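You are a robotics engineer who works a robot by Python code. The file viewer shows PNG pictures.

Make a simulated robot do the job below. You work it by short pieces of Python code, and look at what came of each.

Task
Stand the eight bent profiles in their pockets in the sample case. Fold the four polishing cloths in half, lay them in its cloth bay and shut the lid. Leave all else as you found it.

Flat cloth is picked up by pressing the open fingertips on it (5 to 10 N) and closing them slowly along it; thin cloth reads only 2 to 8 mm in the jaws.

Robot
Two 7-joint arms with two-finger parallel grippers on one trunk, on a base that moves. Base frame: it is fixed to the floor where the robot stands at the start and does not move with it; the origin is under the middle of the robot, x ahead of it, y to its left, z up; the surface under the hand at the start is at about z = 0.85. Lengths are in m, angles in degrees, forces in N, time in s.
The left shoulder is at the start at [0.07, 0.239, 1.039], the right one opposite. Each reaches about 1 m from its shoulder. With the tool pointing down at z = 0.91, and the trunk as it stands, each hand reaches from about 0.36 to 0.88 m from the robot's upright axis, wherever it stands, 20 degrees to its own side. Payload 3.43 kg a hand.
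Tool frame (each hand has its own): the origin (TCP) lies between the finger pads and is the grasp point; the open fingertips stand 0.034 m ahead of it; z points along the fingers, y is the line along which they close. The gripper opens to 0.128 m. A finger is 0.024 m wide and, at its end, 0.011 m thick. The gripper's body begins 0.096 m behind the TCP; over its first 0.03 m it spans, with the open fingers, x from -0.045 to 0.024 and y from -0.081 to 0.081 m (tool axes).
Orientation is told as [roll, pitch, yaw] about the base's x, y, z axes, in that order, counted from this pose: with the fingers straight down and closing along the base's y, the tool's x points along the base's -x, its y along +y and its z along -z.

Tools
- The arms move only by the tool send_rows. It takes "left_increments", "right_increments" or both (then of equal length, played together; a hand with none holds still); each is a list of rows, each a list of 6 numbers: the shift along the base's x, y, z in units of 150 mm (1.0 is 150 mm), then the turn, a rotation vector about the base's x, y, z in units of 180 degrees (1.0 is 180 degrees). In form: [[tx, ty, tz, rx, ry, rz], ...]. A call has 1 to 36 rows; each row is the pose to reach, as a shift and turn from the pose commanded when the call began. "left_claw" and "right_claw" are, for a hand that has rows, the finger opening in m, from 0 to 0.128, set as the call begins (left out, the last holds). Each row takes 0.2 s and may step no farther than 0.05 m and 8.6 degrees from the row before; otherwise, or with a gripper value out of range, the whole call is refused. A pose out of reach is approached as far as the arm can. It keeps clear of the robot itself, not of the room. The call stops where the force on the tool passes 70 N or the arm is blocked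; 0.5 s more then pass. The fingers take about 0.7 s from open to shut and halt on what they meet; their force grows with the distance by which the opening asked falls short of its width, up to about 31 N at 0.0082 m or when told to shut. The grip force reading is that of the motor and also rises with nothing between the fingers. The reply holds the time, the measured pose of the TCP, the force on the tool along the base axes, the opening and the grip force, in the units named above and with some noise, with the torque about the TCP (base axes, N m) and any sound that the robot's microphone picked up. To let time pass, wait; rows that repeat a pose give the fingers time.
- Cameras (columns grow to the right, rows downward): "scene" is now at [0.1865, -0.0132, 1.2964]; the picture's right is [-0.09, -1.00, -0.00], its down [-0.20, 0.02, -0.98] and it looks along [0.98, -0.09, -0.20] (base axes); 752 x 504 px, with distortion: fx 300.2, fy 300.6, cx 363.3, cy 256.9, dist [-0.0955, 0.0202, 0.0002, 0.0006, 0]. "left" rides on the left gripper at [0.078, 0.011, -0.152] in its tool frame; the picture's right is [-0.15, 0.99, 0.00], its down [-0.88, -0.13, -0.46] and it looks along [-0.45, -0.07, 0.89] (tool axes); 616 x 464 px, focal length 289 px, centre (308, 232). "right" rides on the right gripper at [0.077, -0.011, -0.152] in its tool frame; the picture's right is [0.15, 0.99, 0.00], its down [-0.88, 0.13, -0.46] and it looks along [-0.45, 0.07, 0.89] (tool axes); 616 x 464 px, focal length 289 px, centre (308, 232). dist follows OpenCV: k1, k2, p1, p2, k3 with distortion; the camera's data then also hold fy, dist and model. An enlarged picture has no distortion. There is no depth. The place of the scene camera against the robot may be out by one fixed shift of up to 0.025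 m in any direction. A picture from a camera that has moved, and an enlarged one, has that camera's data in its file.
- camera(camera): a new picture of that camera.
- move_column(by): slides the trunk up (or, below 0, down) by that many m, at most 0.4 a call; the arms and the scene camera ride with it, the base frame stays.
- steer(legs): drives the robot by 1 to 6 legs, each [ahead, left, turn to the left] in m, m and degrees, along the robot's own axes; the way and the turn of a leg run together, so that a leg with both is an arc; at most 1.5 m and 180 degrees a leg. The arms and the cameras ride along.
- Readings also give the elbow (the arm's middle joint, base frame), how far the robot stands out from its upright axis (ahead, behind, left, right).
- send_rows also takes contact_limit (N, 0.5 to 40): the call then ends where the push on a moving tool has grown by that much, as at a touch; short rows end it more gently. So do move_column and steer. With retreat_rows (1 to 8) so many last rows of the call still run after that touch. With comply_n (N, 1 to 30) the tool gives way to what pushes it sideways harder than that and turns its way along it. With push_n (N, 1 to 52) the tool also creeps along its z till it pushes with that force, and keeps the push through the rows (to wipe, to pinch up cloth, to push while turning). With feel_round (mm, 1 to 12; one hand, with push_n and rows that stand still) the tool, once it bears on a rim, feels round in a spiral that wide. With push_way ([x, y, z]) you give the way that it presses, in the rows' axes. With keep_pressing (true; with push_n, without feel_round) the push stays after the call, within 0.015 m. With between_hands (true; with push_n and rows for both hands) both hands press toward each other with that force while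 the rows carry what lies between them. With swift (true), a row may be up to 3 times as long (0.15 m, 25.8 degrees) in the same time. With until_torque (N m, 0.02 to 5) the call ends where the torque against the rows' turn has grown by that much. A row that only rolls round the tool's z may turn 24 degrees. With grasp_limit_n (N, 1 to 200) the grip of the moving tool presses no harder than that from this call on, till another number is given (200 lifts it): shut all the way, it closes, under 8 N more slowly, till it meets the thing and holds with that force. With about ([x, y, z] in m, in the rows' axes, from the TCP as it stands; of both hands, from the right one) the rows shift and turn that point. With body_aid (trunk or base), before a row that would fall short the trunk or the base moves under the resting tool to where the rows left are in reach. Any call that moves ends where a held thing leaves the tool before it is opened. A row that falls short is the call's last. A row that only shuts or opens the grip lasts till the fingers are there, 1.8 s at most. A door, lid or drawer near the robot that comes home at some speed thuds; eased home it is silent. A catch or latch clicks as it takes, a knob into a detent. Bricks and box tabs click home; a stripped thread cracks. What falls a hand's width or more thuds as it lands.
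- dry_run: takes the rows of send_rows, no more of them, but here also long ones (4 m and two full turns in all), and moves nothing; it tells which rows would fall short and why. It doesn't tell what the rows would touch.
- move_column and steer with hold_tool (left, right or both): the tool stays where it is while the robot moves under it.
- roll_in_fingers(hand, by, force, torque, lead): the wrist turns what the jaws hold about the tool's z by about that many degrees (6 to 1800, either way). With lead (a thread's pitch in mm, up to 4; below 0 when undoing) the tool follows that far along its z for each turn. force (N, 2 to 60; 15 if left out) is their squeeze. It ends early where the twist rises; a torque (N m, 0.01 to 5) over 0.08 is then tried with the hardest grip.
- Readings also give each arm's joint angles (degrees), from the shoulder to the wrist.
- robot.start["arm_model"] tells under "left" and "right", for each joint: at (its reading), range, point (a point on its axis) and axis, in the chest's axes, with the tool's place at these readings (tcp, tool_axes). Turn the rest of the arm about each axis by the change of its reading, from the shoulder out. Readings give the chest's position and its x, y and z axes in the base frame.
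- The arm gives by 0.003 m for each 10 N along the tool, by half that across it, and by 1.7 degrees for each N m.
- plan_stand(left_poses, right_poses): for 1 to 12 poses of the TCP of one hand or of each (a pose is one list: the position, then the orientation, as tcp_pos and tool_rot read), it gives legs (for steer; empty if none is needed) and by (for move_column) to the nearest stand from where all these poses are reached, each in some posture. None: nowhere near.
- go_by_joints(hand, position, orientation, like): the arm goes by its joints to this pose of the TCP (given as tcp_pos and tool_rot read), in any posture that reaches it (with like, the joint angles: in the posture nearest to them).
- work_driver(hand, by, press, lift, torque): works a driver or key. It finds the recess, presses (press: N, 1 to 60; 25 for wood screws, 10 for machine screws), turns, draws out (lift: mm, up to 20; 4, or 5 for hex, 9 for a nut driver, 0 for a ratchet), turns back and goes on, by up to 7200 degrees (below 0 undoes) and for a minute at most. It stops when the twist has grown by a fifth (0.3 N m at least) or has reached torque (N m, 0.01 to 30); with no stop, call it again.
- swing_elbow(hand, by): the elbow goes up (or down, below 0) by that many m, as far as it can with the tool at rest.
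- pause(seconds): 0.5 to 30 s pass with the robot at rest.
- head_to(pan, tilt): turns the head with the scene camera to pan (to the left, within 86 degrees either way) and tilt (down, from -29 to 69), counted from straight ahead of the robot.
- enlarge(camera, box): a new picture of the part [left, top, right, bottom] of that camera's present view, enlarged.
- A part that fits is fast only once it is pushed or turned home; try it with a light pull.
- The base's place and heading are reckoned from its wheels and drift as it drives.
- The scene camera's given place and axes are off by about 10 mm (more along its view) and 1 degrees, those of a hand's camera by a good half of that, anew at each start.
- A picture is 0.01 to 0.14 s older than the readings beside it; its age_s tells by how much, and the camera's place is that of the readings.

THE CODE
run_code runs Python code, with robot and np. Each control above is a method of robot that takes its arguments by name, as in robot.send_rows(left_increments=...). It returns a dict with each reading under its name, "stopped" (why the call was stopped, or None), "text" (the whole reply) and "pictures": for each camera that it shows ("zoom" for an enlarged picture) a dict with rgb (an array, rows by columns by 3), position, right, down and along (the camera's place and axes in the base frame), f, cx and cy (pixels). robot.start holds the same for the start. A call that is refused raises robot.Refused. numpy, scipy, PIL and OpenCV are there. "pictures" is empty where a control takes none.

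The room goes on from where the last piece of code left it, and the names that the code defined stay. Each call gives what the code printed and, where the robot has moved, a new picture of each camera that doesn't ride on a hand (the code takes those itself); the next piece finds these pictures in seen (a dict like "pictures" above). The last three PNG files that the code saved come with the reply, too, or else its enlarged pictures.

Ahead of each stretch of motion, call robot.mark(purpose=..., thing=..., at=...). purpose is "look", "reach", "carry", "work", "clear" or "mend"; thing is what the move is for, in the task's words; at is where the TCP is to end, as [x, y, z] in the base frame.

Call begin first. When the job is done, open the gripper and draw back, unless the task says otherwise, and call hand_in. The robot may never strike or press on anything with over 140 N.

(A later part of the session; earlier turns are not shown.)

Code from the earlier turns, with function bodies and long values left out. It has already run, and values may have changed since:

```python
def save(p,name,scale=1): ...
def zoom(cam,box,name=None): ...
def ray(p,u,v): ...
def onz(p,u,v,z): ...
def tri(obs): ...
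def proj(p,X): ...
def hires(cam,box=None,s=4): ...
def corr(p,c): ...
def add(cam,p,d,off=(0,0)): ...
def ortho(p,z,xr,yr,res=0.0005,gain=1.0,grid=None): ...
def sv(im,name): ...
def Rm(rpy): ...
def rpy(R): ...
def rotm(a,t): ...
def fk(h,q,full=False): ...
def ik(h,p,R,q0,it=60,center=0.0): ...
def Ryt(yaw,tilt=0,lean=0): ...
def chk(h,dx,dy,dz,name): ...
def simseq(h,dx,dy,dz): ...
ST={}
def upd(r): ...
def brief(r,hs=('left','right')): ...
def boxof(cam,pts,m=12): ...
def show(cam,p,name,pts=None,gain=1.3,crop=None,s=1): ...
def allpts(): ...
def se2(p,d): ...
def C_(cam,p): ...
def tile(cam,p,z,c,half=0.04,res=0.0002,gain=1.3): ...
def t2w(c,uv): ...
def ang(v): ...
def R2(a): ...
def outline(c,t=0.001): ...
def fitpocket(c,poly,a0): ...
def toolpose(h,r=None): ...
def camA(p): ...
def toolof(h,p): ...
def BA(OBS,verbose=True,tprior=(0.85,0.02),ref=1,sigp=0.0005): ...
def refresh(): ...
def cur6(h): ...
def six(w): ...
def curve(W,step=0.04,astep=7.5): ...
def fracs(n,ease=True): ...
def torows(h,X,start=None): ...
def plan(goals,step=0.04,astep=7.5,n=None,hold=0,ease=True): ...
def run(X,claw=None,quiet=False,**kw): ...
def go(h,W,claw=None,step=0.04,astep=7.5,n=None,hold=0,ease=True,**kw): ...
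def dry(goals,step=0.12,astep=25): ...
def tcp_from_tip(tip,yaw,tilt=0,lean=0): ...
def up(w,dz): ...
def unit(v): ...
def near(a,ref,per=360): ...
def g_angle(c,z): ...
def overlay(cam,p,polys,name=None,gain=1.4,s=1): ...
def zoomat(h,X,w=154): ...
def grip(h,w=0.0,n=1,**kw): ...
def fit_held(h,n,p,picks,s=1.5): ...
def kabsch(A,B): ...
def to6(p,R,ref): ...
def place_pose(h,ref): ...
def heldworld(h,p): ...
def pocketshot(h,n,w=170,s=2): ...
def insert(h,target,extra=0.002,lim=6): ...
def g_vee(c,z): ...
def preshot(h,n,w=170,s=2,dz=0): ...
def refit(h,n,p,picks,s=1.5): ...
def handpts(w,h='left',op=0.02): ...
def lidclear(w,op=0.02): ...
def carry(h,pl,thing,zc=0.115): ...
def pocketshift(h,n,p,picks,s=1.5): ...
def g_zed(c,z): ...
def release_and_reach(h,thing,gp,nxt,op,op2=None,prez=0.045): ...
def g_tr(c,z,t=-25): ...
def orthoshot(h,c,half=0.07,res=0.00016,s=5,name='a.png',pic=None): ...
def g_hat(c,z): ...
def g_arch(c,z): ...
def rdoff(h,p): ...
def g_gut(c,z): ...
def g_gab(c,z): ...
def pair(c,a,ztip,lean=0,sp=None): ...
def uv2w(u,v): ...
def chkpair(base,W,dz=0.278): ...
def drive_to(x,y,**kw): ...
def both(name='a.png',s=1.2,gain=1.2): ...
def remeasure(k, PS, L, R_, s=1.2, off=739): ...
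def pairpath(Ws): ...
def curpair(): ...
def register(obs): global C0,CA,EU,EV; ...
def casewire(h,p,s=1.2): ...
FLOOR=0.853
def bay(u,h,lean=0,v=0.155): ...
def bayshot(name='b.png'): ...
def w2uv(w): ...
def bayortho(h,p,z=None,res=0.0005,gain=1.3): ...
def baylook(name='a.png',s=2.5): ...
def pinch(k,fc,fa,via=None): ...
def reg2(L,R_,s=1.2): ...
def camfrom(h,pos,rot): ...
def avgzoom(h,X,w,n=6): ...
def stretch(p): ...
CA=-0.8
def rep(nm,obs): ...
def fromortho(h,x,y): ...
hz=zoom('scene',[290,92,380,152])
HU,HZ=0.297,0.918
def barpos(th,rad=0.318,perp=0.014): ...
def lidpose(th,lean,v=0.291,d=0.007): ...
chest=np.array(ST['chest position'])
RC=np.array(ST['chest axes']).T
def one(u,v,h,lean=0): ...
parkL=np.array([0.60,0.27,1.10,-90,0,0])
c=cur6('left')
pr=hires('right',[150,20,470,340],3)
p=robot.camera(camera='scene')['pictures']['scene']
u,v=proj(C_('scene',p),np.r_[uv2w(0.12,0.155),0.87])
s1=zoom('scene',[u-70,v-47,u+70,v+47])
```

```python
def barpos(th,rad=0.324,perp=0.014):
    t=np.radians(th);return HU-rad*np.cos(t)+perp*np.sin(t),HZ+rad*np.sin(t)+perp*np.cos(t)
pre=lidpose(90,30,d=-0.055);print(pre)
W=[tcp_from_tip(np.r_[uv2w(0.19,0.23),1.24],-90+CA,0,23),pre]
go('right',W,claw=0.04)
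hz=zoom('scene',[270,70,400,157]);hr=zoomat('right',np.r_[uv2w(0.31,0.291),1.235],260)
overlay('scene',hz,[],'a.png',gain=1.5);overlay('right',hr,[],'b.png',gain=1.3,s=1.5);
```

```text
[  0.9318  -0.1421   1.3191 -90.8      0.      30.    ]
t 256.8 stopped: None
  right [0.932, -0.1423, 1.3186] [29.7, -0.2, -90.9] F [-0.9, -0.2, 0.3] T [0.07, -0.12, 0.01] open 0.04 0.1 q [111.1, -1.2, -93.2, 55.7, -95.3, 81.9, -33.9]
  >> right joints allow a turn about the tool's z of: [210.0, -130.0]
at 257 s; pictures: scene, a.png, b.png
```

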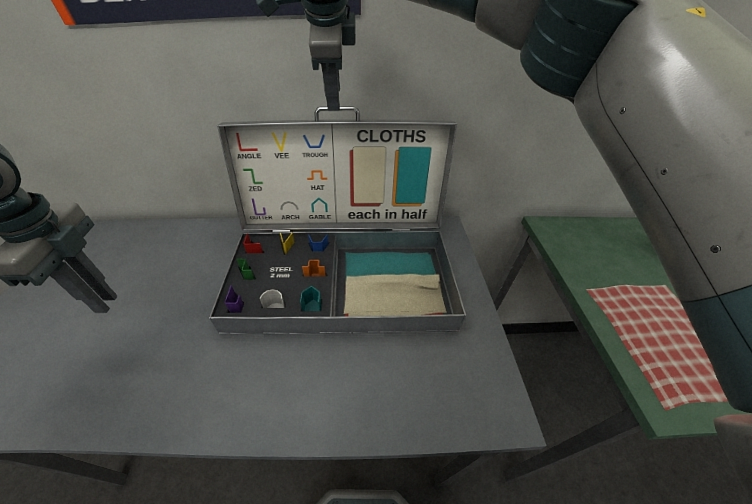

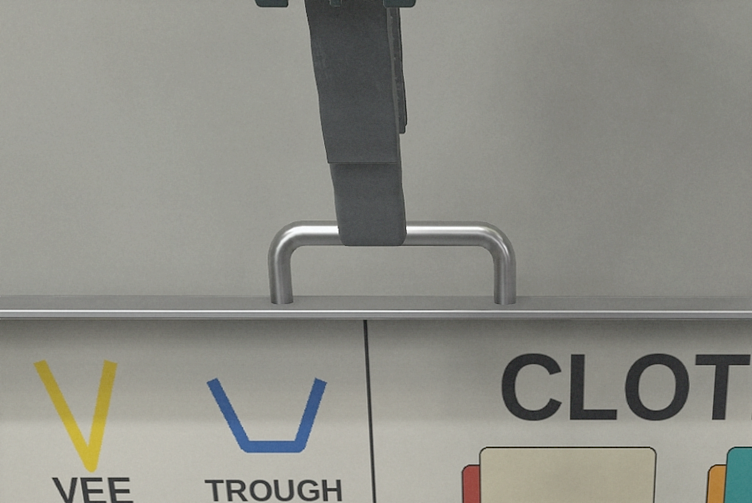

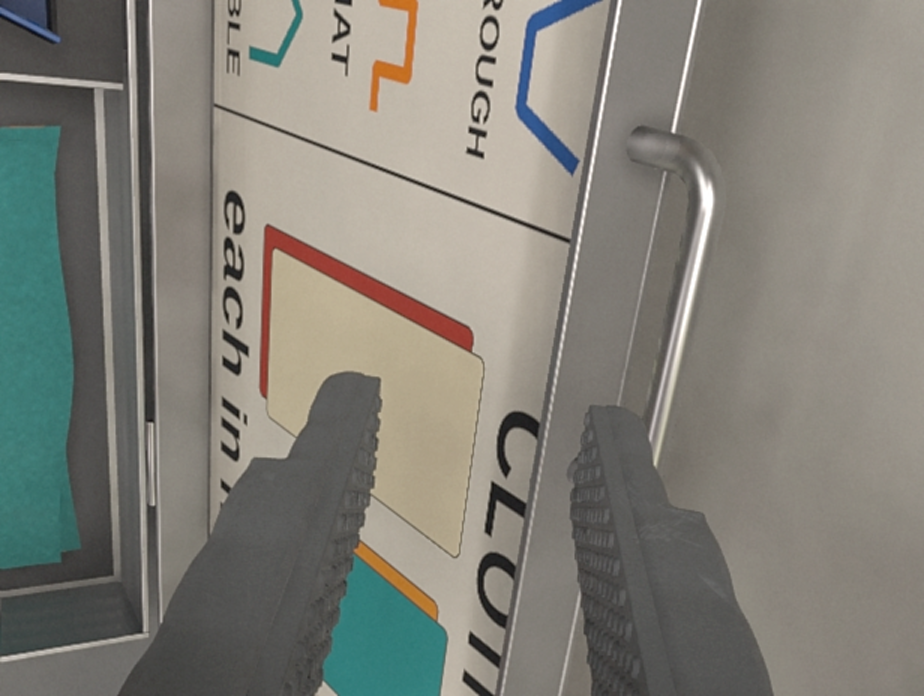

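```python
qh,qs_=C_('right',hr),C_('scene',hz)
def rep(nm,obs): X,e=tri(obs);print(nm,w2uv(X),'z',round(X[2],4),e);return X
B1=rep('post base L',[(qh,641/1.5,143/1.5),(qs_,282,301)])
B2=rep('bend L',[(qh,708/1.5,170/1.5),(qs_,280,234)])
B3=rep('rim at line',[(qh,574/1.5,243/1.5),(qs_,368,313)])
# check of the scene camera against the known fingertips
p0,R=toolpose('right');print('near fingertip pred',proj(qs_,p0+R@[0,-0.026,0.034]),proj(qs_,p0+R@[0,0.026,0.034]))
for z in(1.235,1.24,1.245,1.25): print(z,[w2uv(onz(qh,u/1.5,v/1.5,z)) for u,v in[(704,200),(683,300),(657,440)]])
hg=zoom('scene',[350,215,450,282]);overlay('scene',hg,[],'a.png',gain=1.5)
hh=zoomat('right',np.r_[uv2w(0.297,0.10),0.918],70);overlay('right',hh,[],'b.png',gain=1.3)
for z in(0.916,0.92): print('hinge',z,[w2uv(onz(qh,u/1.5,v/1.5,z)) for u,v in[(150,424),(151,504)]])
```

```text
post base L [0.3711 0.342 ] z 1.2103 [1.9, 1.9]
bend L [0.3727 0.3404] z 1.2382 [1.8, 1.8]
rim at line [0.3592 0.3079] z 1.2073 [3.5, 3.5]
near fingertip pred [379.754  229.8667] [381.3097 116.2629]
1.235 [array([0.3774, 0.3305]), array([0.3779, 0.3031]), array([0.3801, 0.2602])]
1.24 [array([0.373 , 0.3314]), array([0.3735, 0.3047]), array([0.3756, 0.2628])]
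1.245 [array([0.3685, 0.3324]), array([0.369 , 0.3063]), array([0.3711, 0.2653])]
1.25 [array([0.3641, 0.3334]), array([0.3646, 0.3079]), array([0.3666, 0.2679])]
hinge 0.916 [array([0.3043, 0.1358]), array([0.3041, 0.0866])]
hinge 0.92 [array([0.3034, 0.1376]), array([0.3032, 0.0887])]
at 257 s; pictures: a.png, b.png
```

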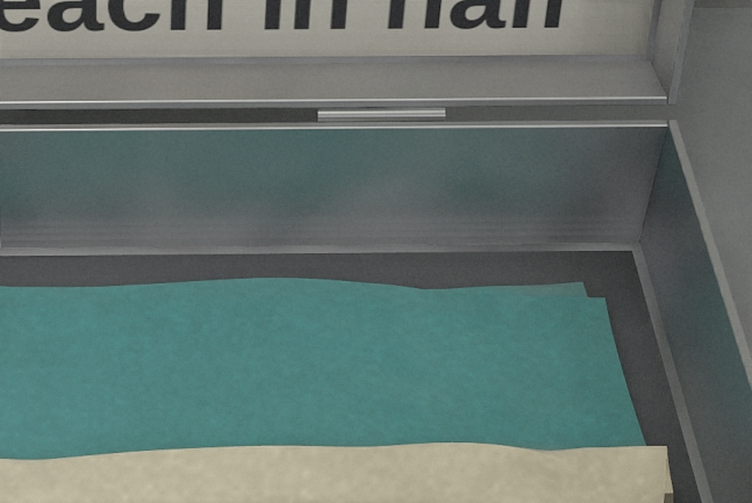

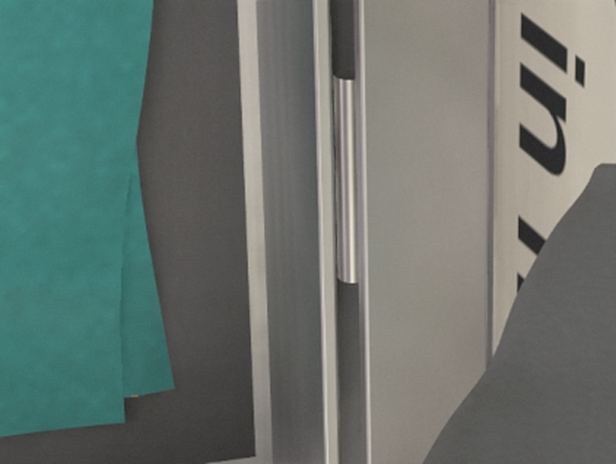

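```python
HU,HZ=0.3035,0.918
BU,BZ=0.371,1.242
RAD=np.hypot(BU-HU,BZ-HZ);A0=np.degrees(np.arctan2(BZ-HZ,HU-BU));print(RAD,A0)
def barpose(a,lean,d=0.009,v=0.282):
    u,z=HU-RAD*np.cos(np.radians(a)),HZ+RAD*np.sin(np.radians(a));R=Ryt(-90+CA,0,lean)
    return tcp_from_tip(np.r_[uv2w(u,v),z]+d*R[:,2],-90+CA,0,lean)
def leanof(a): return float(np.interp(a,[2.5,40,75,A0],[57,44,37,37]))
dry({'right':[barpose(A0,37,-0.025),barpose(A0,37)]+[barpose(a,leanof(a)) for a in(90,75,60,45,30,15,2.5)]},0.05,10)
go('right',[barpose(A0,37,-0.022)],claw=0.026,step=0.025)
hr=zoomat('right',np.r_[uv2w(BU,0.285),BZ],200);im=overlay('right',hr,[(np.array([np.r_[uv2w(BU,v),BZ] for v in(0.26,0.28,0.3,0.32,0.34)]),None,0)],'b.png',gain=1.3,s=1.5)
hz=zoom('scene',[270,70,400,157]);overlay('scene',hz,[],'a.png',gain=1.5);
```

```text
0.33095656814754404 101.76828893202065
14 rows: every row is in reach
t 258.6 stopped: None
  right [1.0033, -0.1517, 1.2872] [37.4, 0.0, -90.6] F [-0.7, -0.2, 1.1] T [0.11, 0.01, 0.01] open 0.026 0.0 q [106.6, -4.1, -96.0, 45.6, -101.7, 71.5, -38.8]
  >> right joints allow a turn about the tool's z of: [210.0, -130.0]
at 259 s; pictures: scene, b.png, a.png
```

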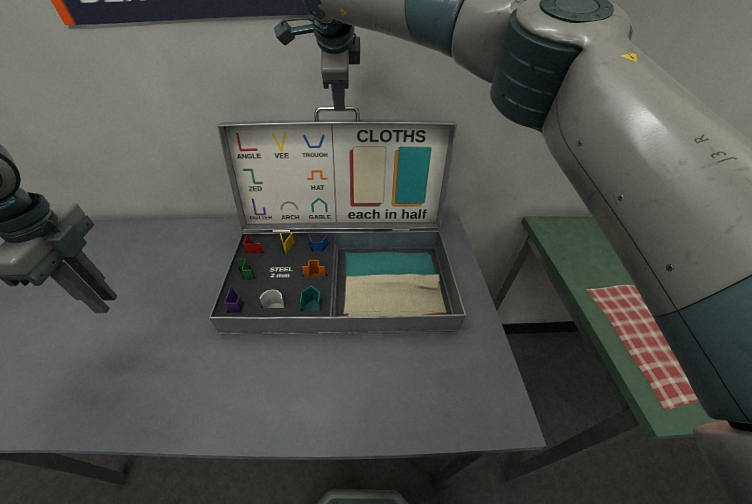

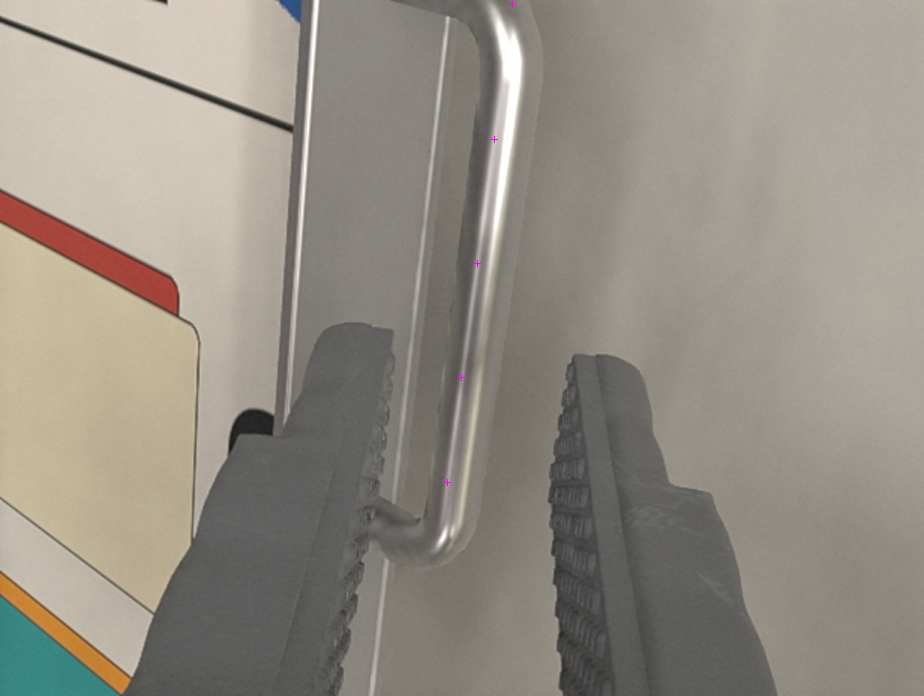

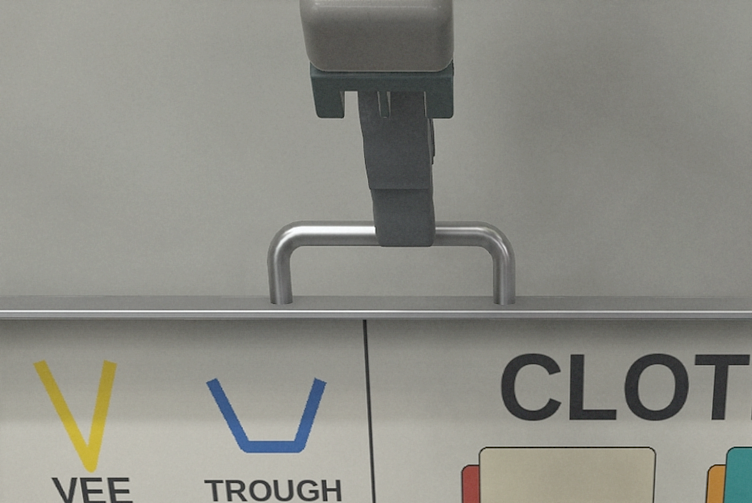

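```python
BU,BZ=0.372,1.243
RAD=np.hypot(BU-HU,BZ-HZ);A0=np.degrees(np.arctan2(BZ-HZ,HU-BU));print(RAD,A0)
r=go('right',[barpose(A0,37,0.010)],n=5,contact_limit=5)
if not r['stopped']: grip('right',0.0,grasp_limit_n=12)
hr=zoomat('right',np.r_[uv2w(BU,0.285),BZ],200);im=overlay('right',hr,[(np.array([np.r_[uv2w(BU,v),BZ] for v in(0.26,0.28,0.3,0.32,0.34)]),None,0)],'b.png',gain=1.3,s=1.2)
hz=zoom('scene',[270,70,400,157]);overlay('scene',hz,[],'a.png',gain=1.5);
```

```text
0.33214040705701564 101.90198470542418
t 261.1 stopped: None
  right [1.0218, -0.1519, 1.2622] [37.4, -0.1, -90.6] F [-0.9, -0.1, 1.9] T [0.09, 0.07, 0.02] open 0.026 0.0 q [104.0, -6.5, -96.4, 39.3, -102.0, 69.0, -42.3]
  >> right joints allow a turn about the tool's z of: [220.0, -120.0]
t 262.2 stopped: None
  right [1.0209, -0.1528, 1.2618] [36.9, 0.0, -91.0] F [-4.5, -1.2, 1.0] T [0.34, 0.12, -0.24] open 0.01 16.6 q [103.9, -6.9, -96.2, 38.4, -101.6, 69.5, -42.6]
  >> right joints allow a turn about the tool's z of: [220.0, -120.0]
at 262 s; pictures: scene, b.png, a.png
```

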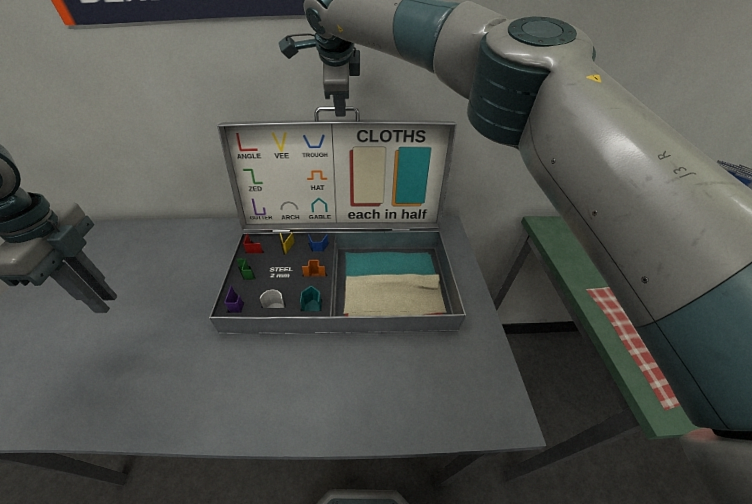

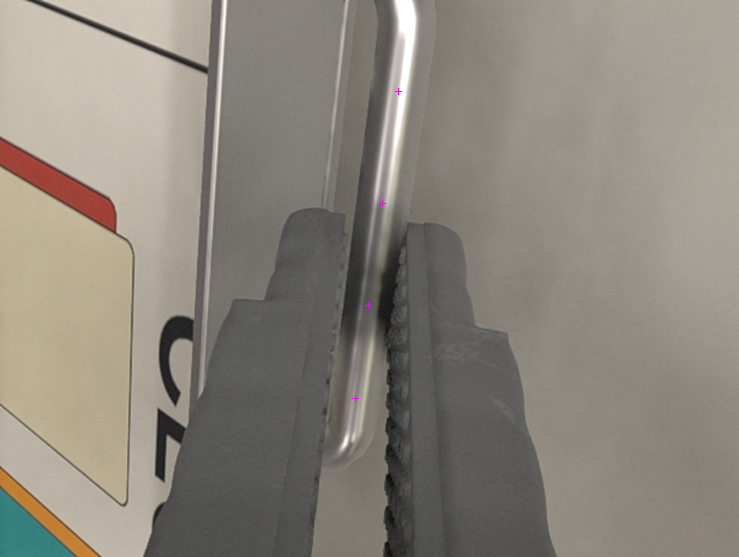

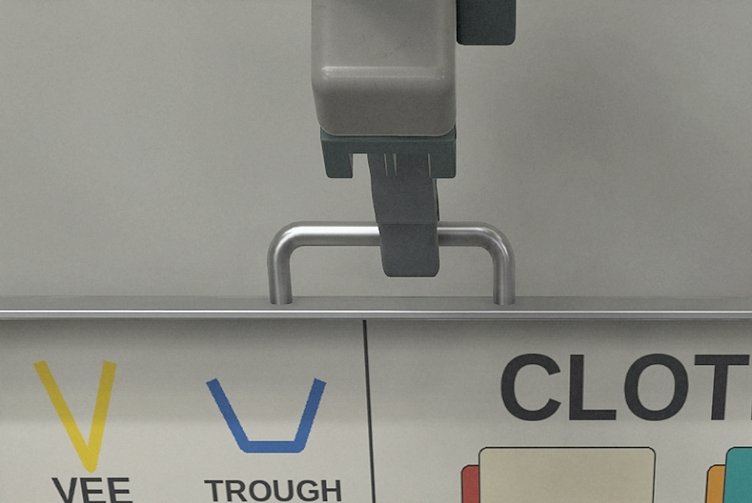

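```python
robot.mark(purpose='work',thing='lid of the sample case',at=list(map(float,barpose(2.5,57,0.010)[:3])))
def arc(a0,a1,n,ease=True,**kw):
    A=a0+(a1-a0)*fracs(n,ease);return run({'right':np.array([barpose(a,leanof(a),0.010) for a in A])},**kw)
arc(A0,60,13)
hr=robot.camera(camera='right')['pictures']['right'];overlay('right',hr,[],'b.png',gain=1.3,s=1.2);
```

```text
t 265.3 stopped: None
  right [0.7852, -0.1494, 1.2257] [40.4, 0.1, -90.9] F [-1.7, -2.9, 4.8] T [0.3, 0.08, -0.02] open 0.01 16.1 q [111.4, 9.8, -100.3, 105.3, -112.1, 81.4, 7.6]
  >> right joints allow a turn about the tool's z of: [190.0, -180.0]
at 265 s; pictures: scene, b.png
```

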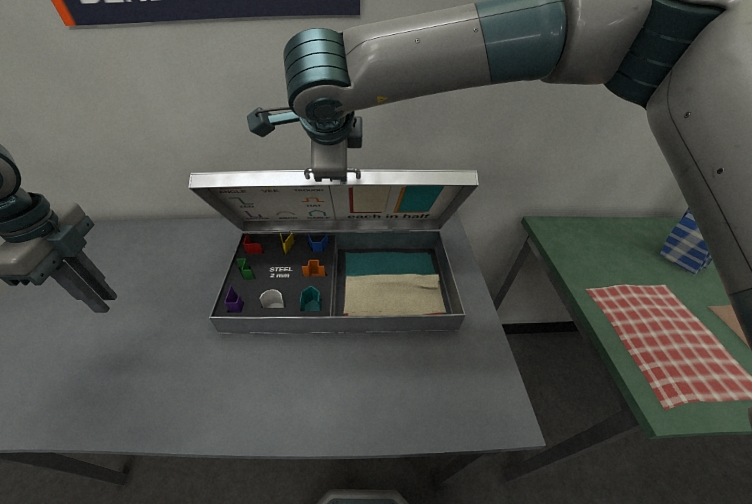

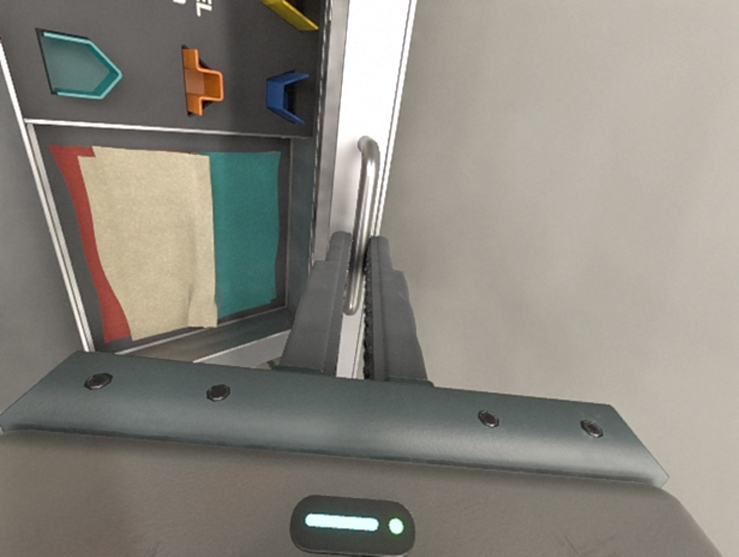

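```python
arc(60,10,16)
hr=robot.camera(camera='right')['pictures']['right'];overlay('right',hr,[],'b.png',gain=1.3,s=1.2);
lc=robot.camera(camera='left')['pictures']['left'];overlay('left',lc,[],'a.png',gain=1.4,s=1.2);
```

```text
t 269.0 stopped: None
  right [0.623, -0.1471, 0.9889] [54.4, 0.0, -90.3] F [-2.9, -1.2, 1.5] T [0.2, 0.23, 0.11] open 0.0097 16.5 q [90.5, -6.1, -125.8, 127.6, -148.3, 104.9, 51.9]
  >> right joints allow a turn about the tool's z of: [140.0, -70.0]
at 269 s; pictures: scene, b.png, a.png
```

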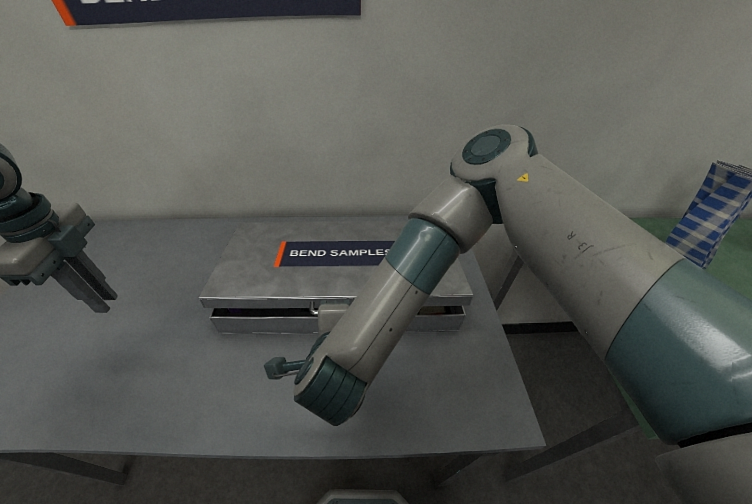

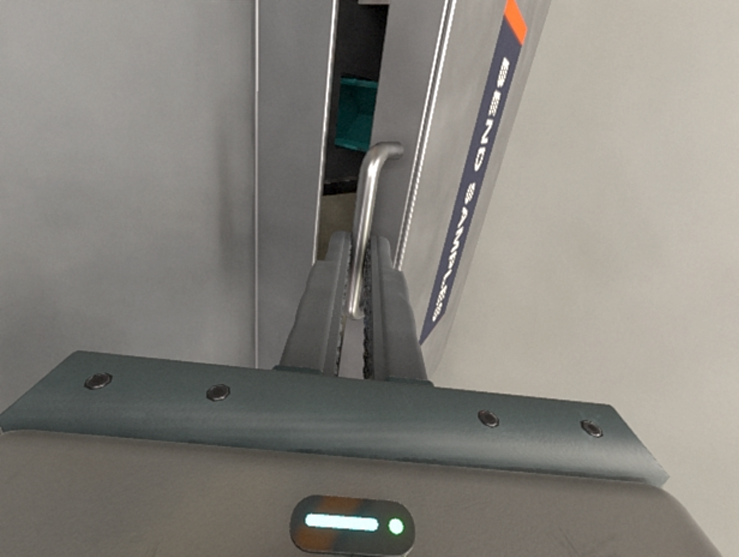

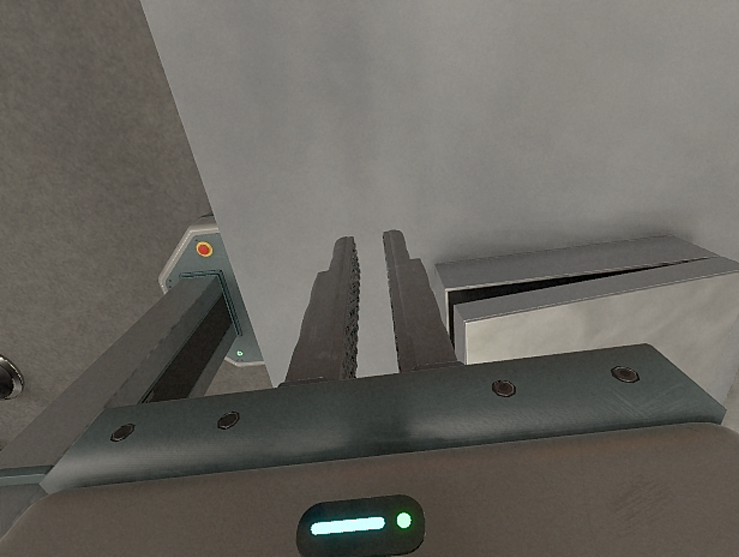

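```python
A=np.r_[np.arange(9.2,3.5,-0.8),np.arange(3.2,1.2,-0.4)]
r=run({'right':np.array([barpose(a,leanof(a),0.010) for a in A])},contact_limit=6)
hr=robot.camera(camera='right')['pictures']['right'];overlay('right',hr,[],'b.png',gain=1.3,s=1.2);
lz=zoom('left',[340,170,616,330]);overlay('left',lz,[],'a.png',gain=1.4,s=1.5);
```

```text
t 271.7 stopped: stopped in row 11 (right hand): the force on the tool changed by as much as was asked; the commanded pose now lies on the row's line, as far along as the tool got
  right [0.6183, -0.1469, 0.9515] [56.7, -0.1, -90.7] F [-0.2, -1.5, 2.2] T [0.04, 0.19, 0.24] open 0.0097 16.4 q [85.9, -8.3, -130.6, 124.3, -153.0, 107.0, 54.2]
  >> right joints allow a turn about the tool's z of: [130.0, -240.0]
  >> stopped in row 11 (right hand): the force on the tool changed by as much as was asked; the commanded pose now lies on the row's line, as far along as the tool got
at 272 s; pictures: scene, b.png, a.png
```

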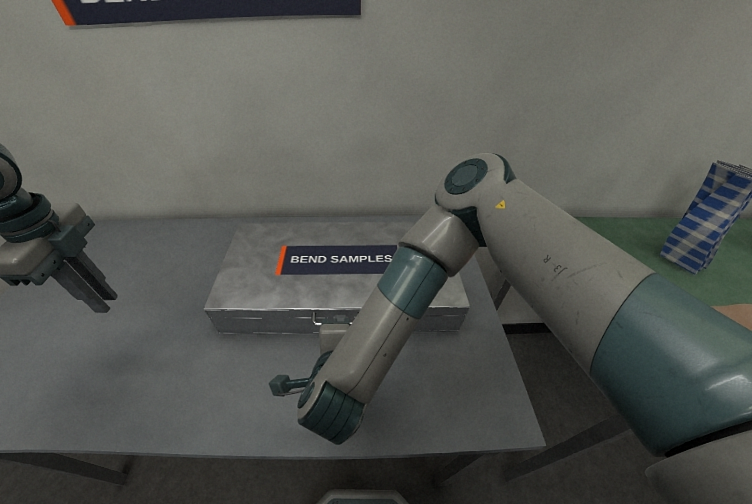

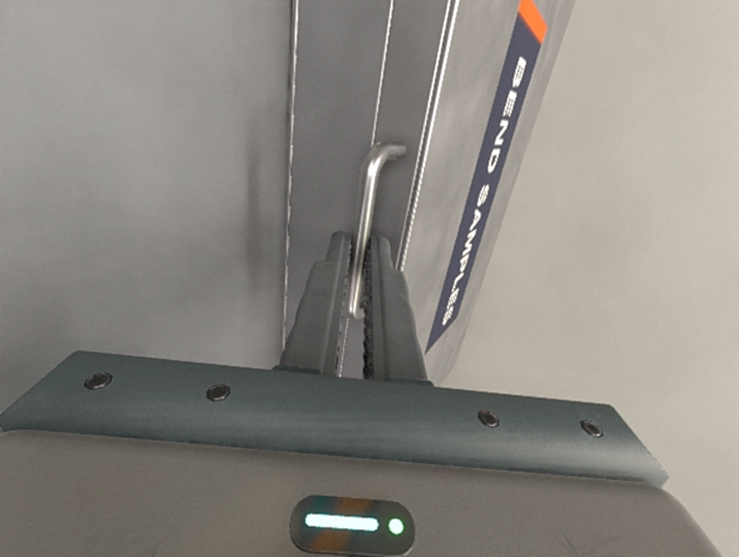

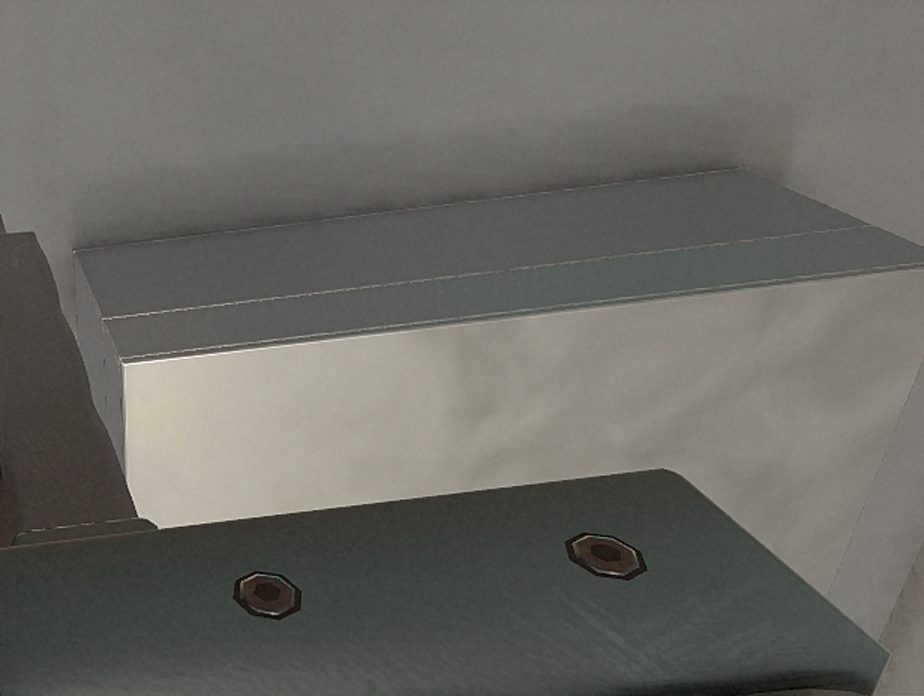

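```python
c=cur6('right');ax=Ryt(*c[3:])[:,2]
W=[np.r_[c[:3]-0.028*ax,c[3],c[4],c[5]-4],np.r_[c[:3]-0.04*ax+[0,-0.05,0.06],c[3],0,38],np.array([0.58,-0.42,1.12,-90,0,10])]
dry({'right':W},0.04,8)
robot.mark(purpose='clear',thing='lid of the sample case',at=list(map(float,W[-1][:3])))
grip('right',0.025,grasp_limit_n=200)
go('right',W,step=0.03,astep=6)
zoom('scene',[180,195,500,360],'a.png');
lz=zoom('left',[340,170,616,330]);overlay('left',lz,[],'b.png',gain=1.4,s=1.2);
```

```text
9 rows: every row is in reach
t 272.9 stopped: None
  right [0.6183, -0.1458, 0.9509] [56.6, -0.2, -91.2] F [-0.3, -1.1, 1.3] T [0.21, 0.18, 0.13] open 0.0248 0.0 q [85.6, -8.4, -130.3, 123.9, -152.6, 107.2, 54.2]
  >> right joints allow a turn about the tool's z of: [130.0, -240.0]
t 276.2 stopped: None
  right [0.5805, -0.4203, 1.1202] [10.1, 0.4, -90.0] F [-0.7, 0.0, 0.3] T [-0.01, -0.11, 0.01] open 0.0248 0.0 q [113.5, 50.4, -110.5, 138.5, -91.9, 76.1, -5.5]
  >> right joints allow a turn about the tool's z of: [170.0, -160.0]
at 276 s; pictures: scene, a.png, b.png
```

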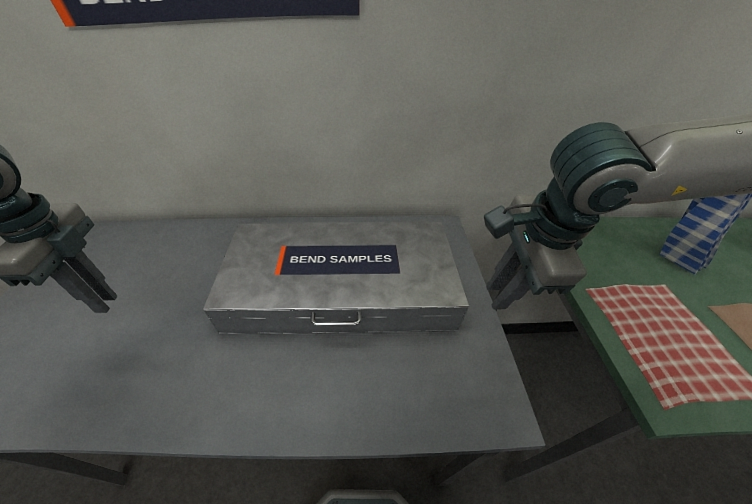

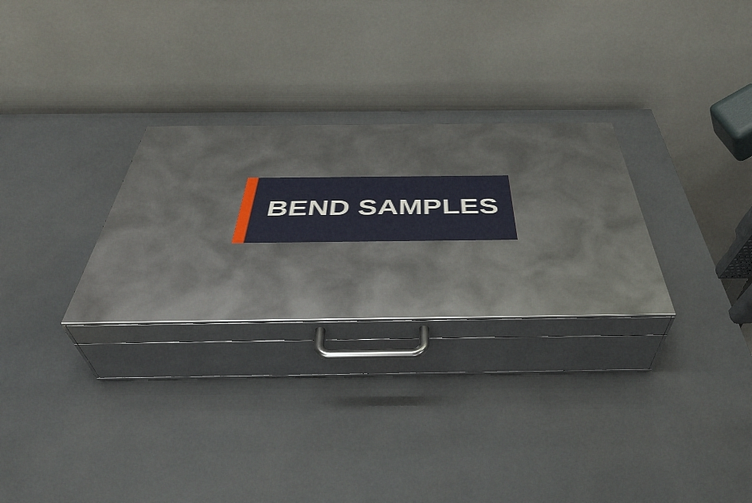

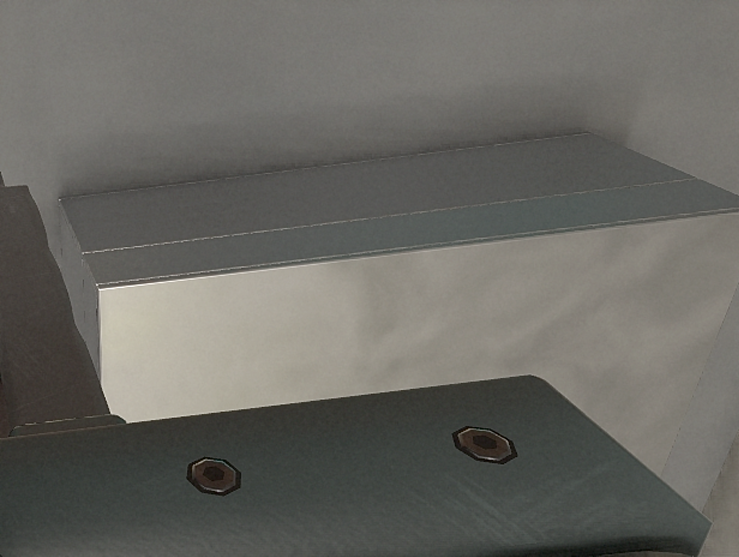

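Request:
hand_in()

```text
Handed in.
```

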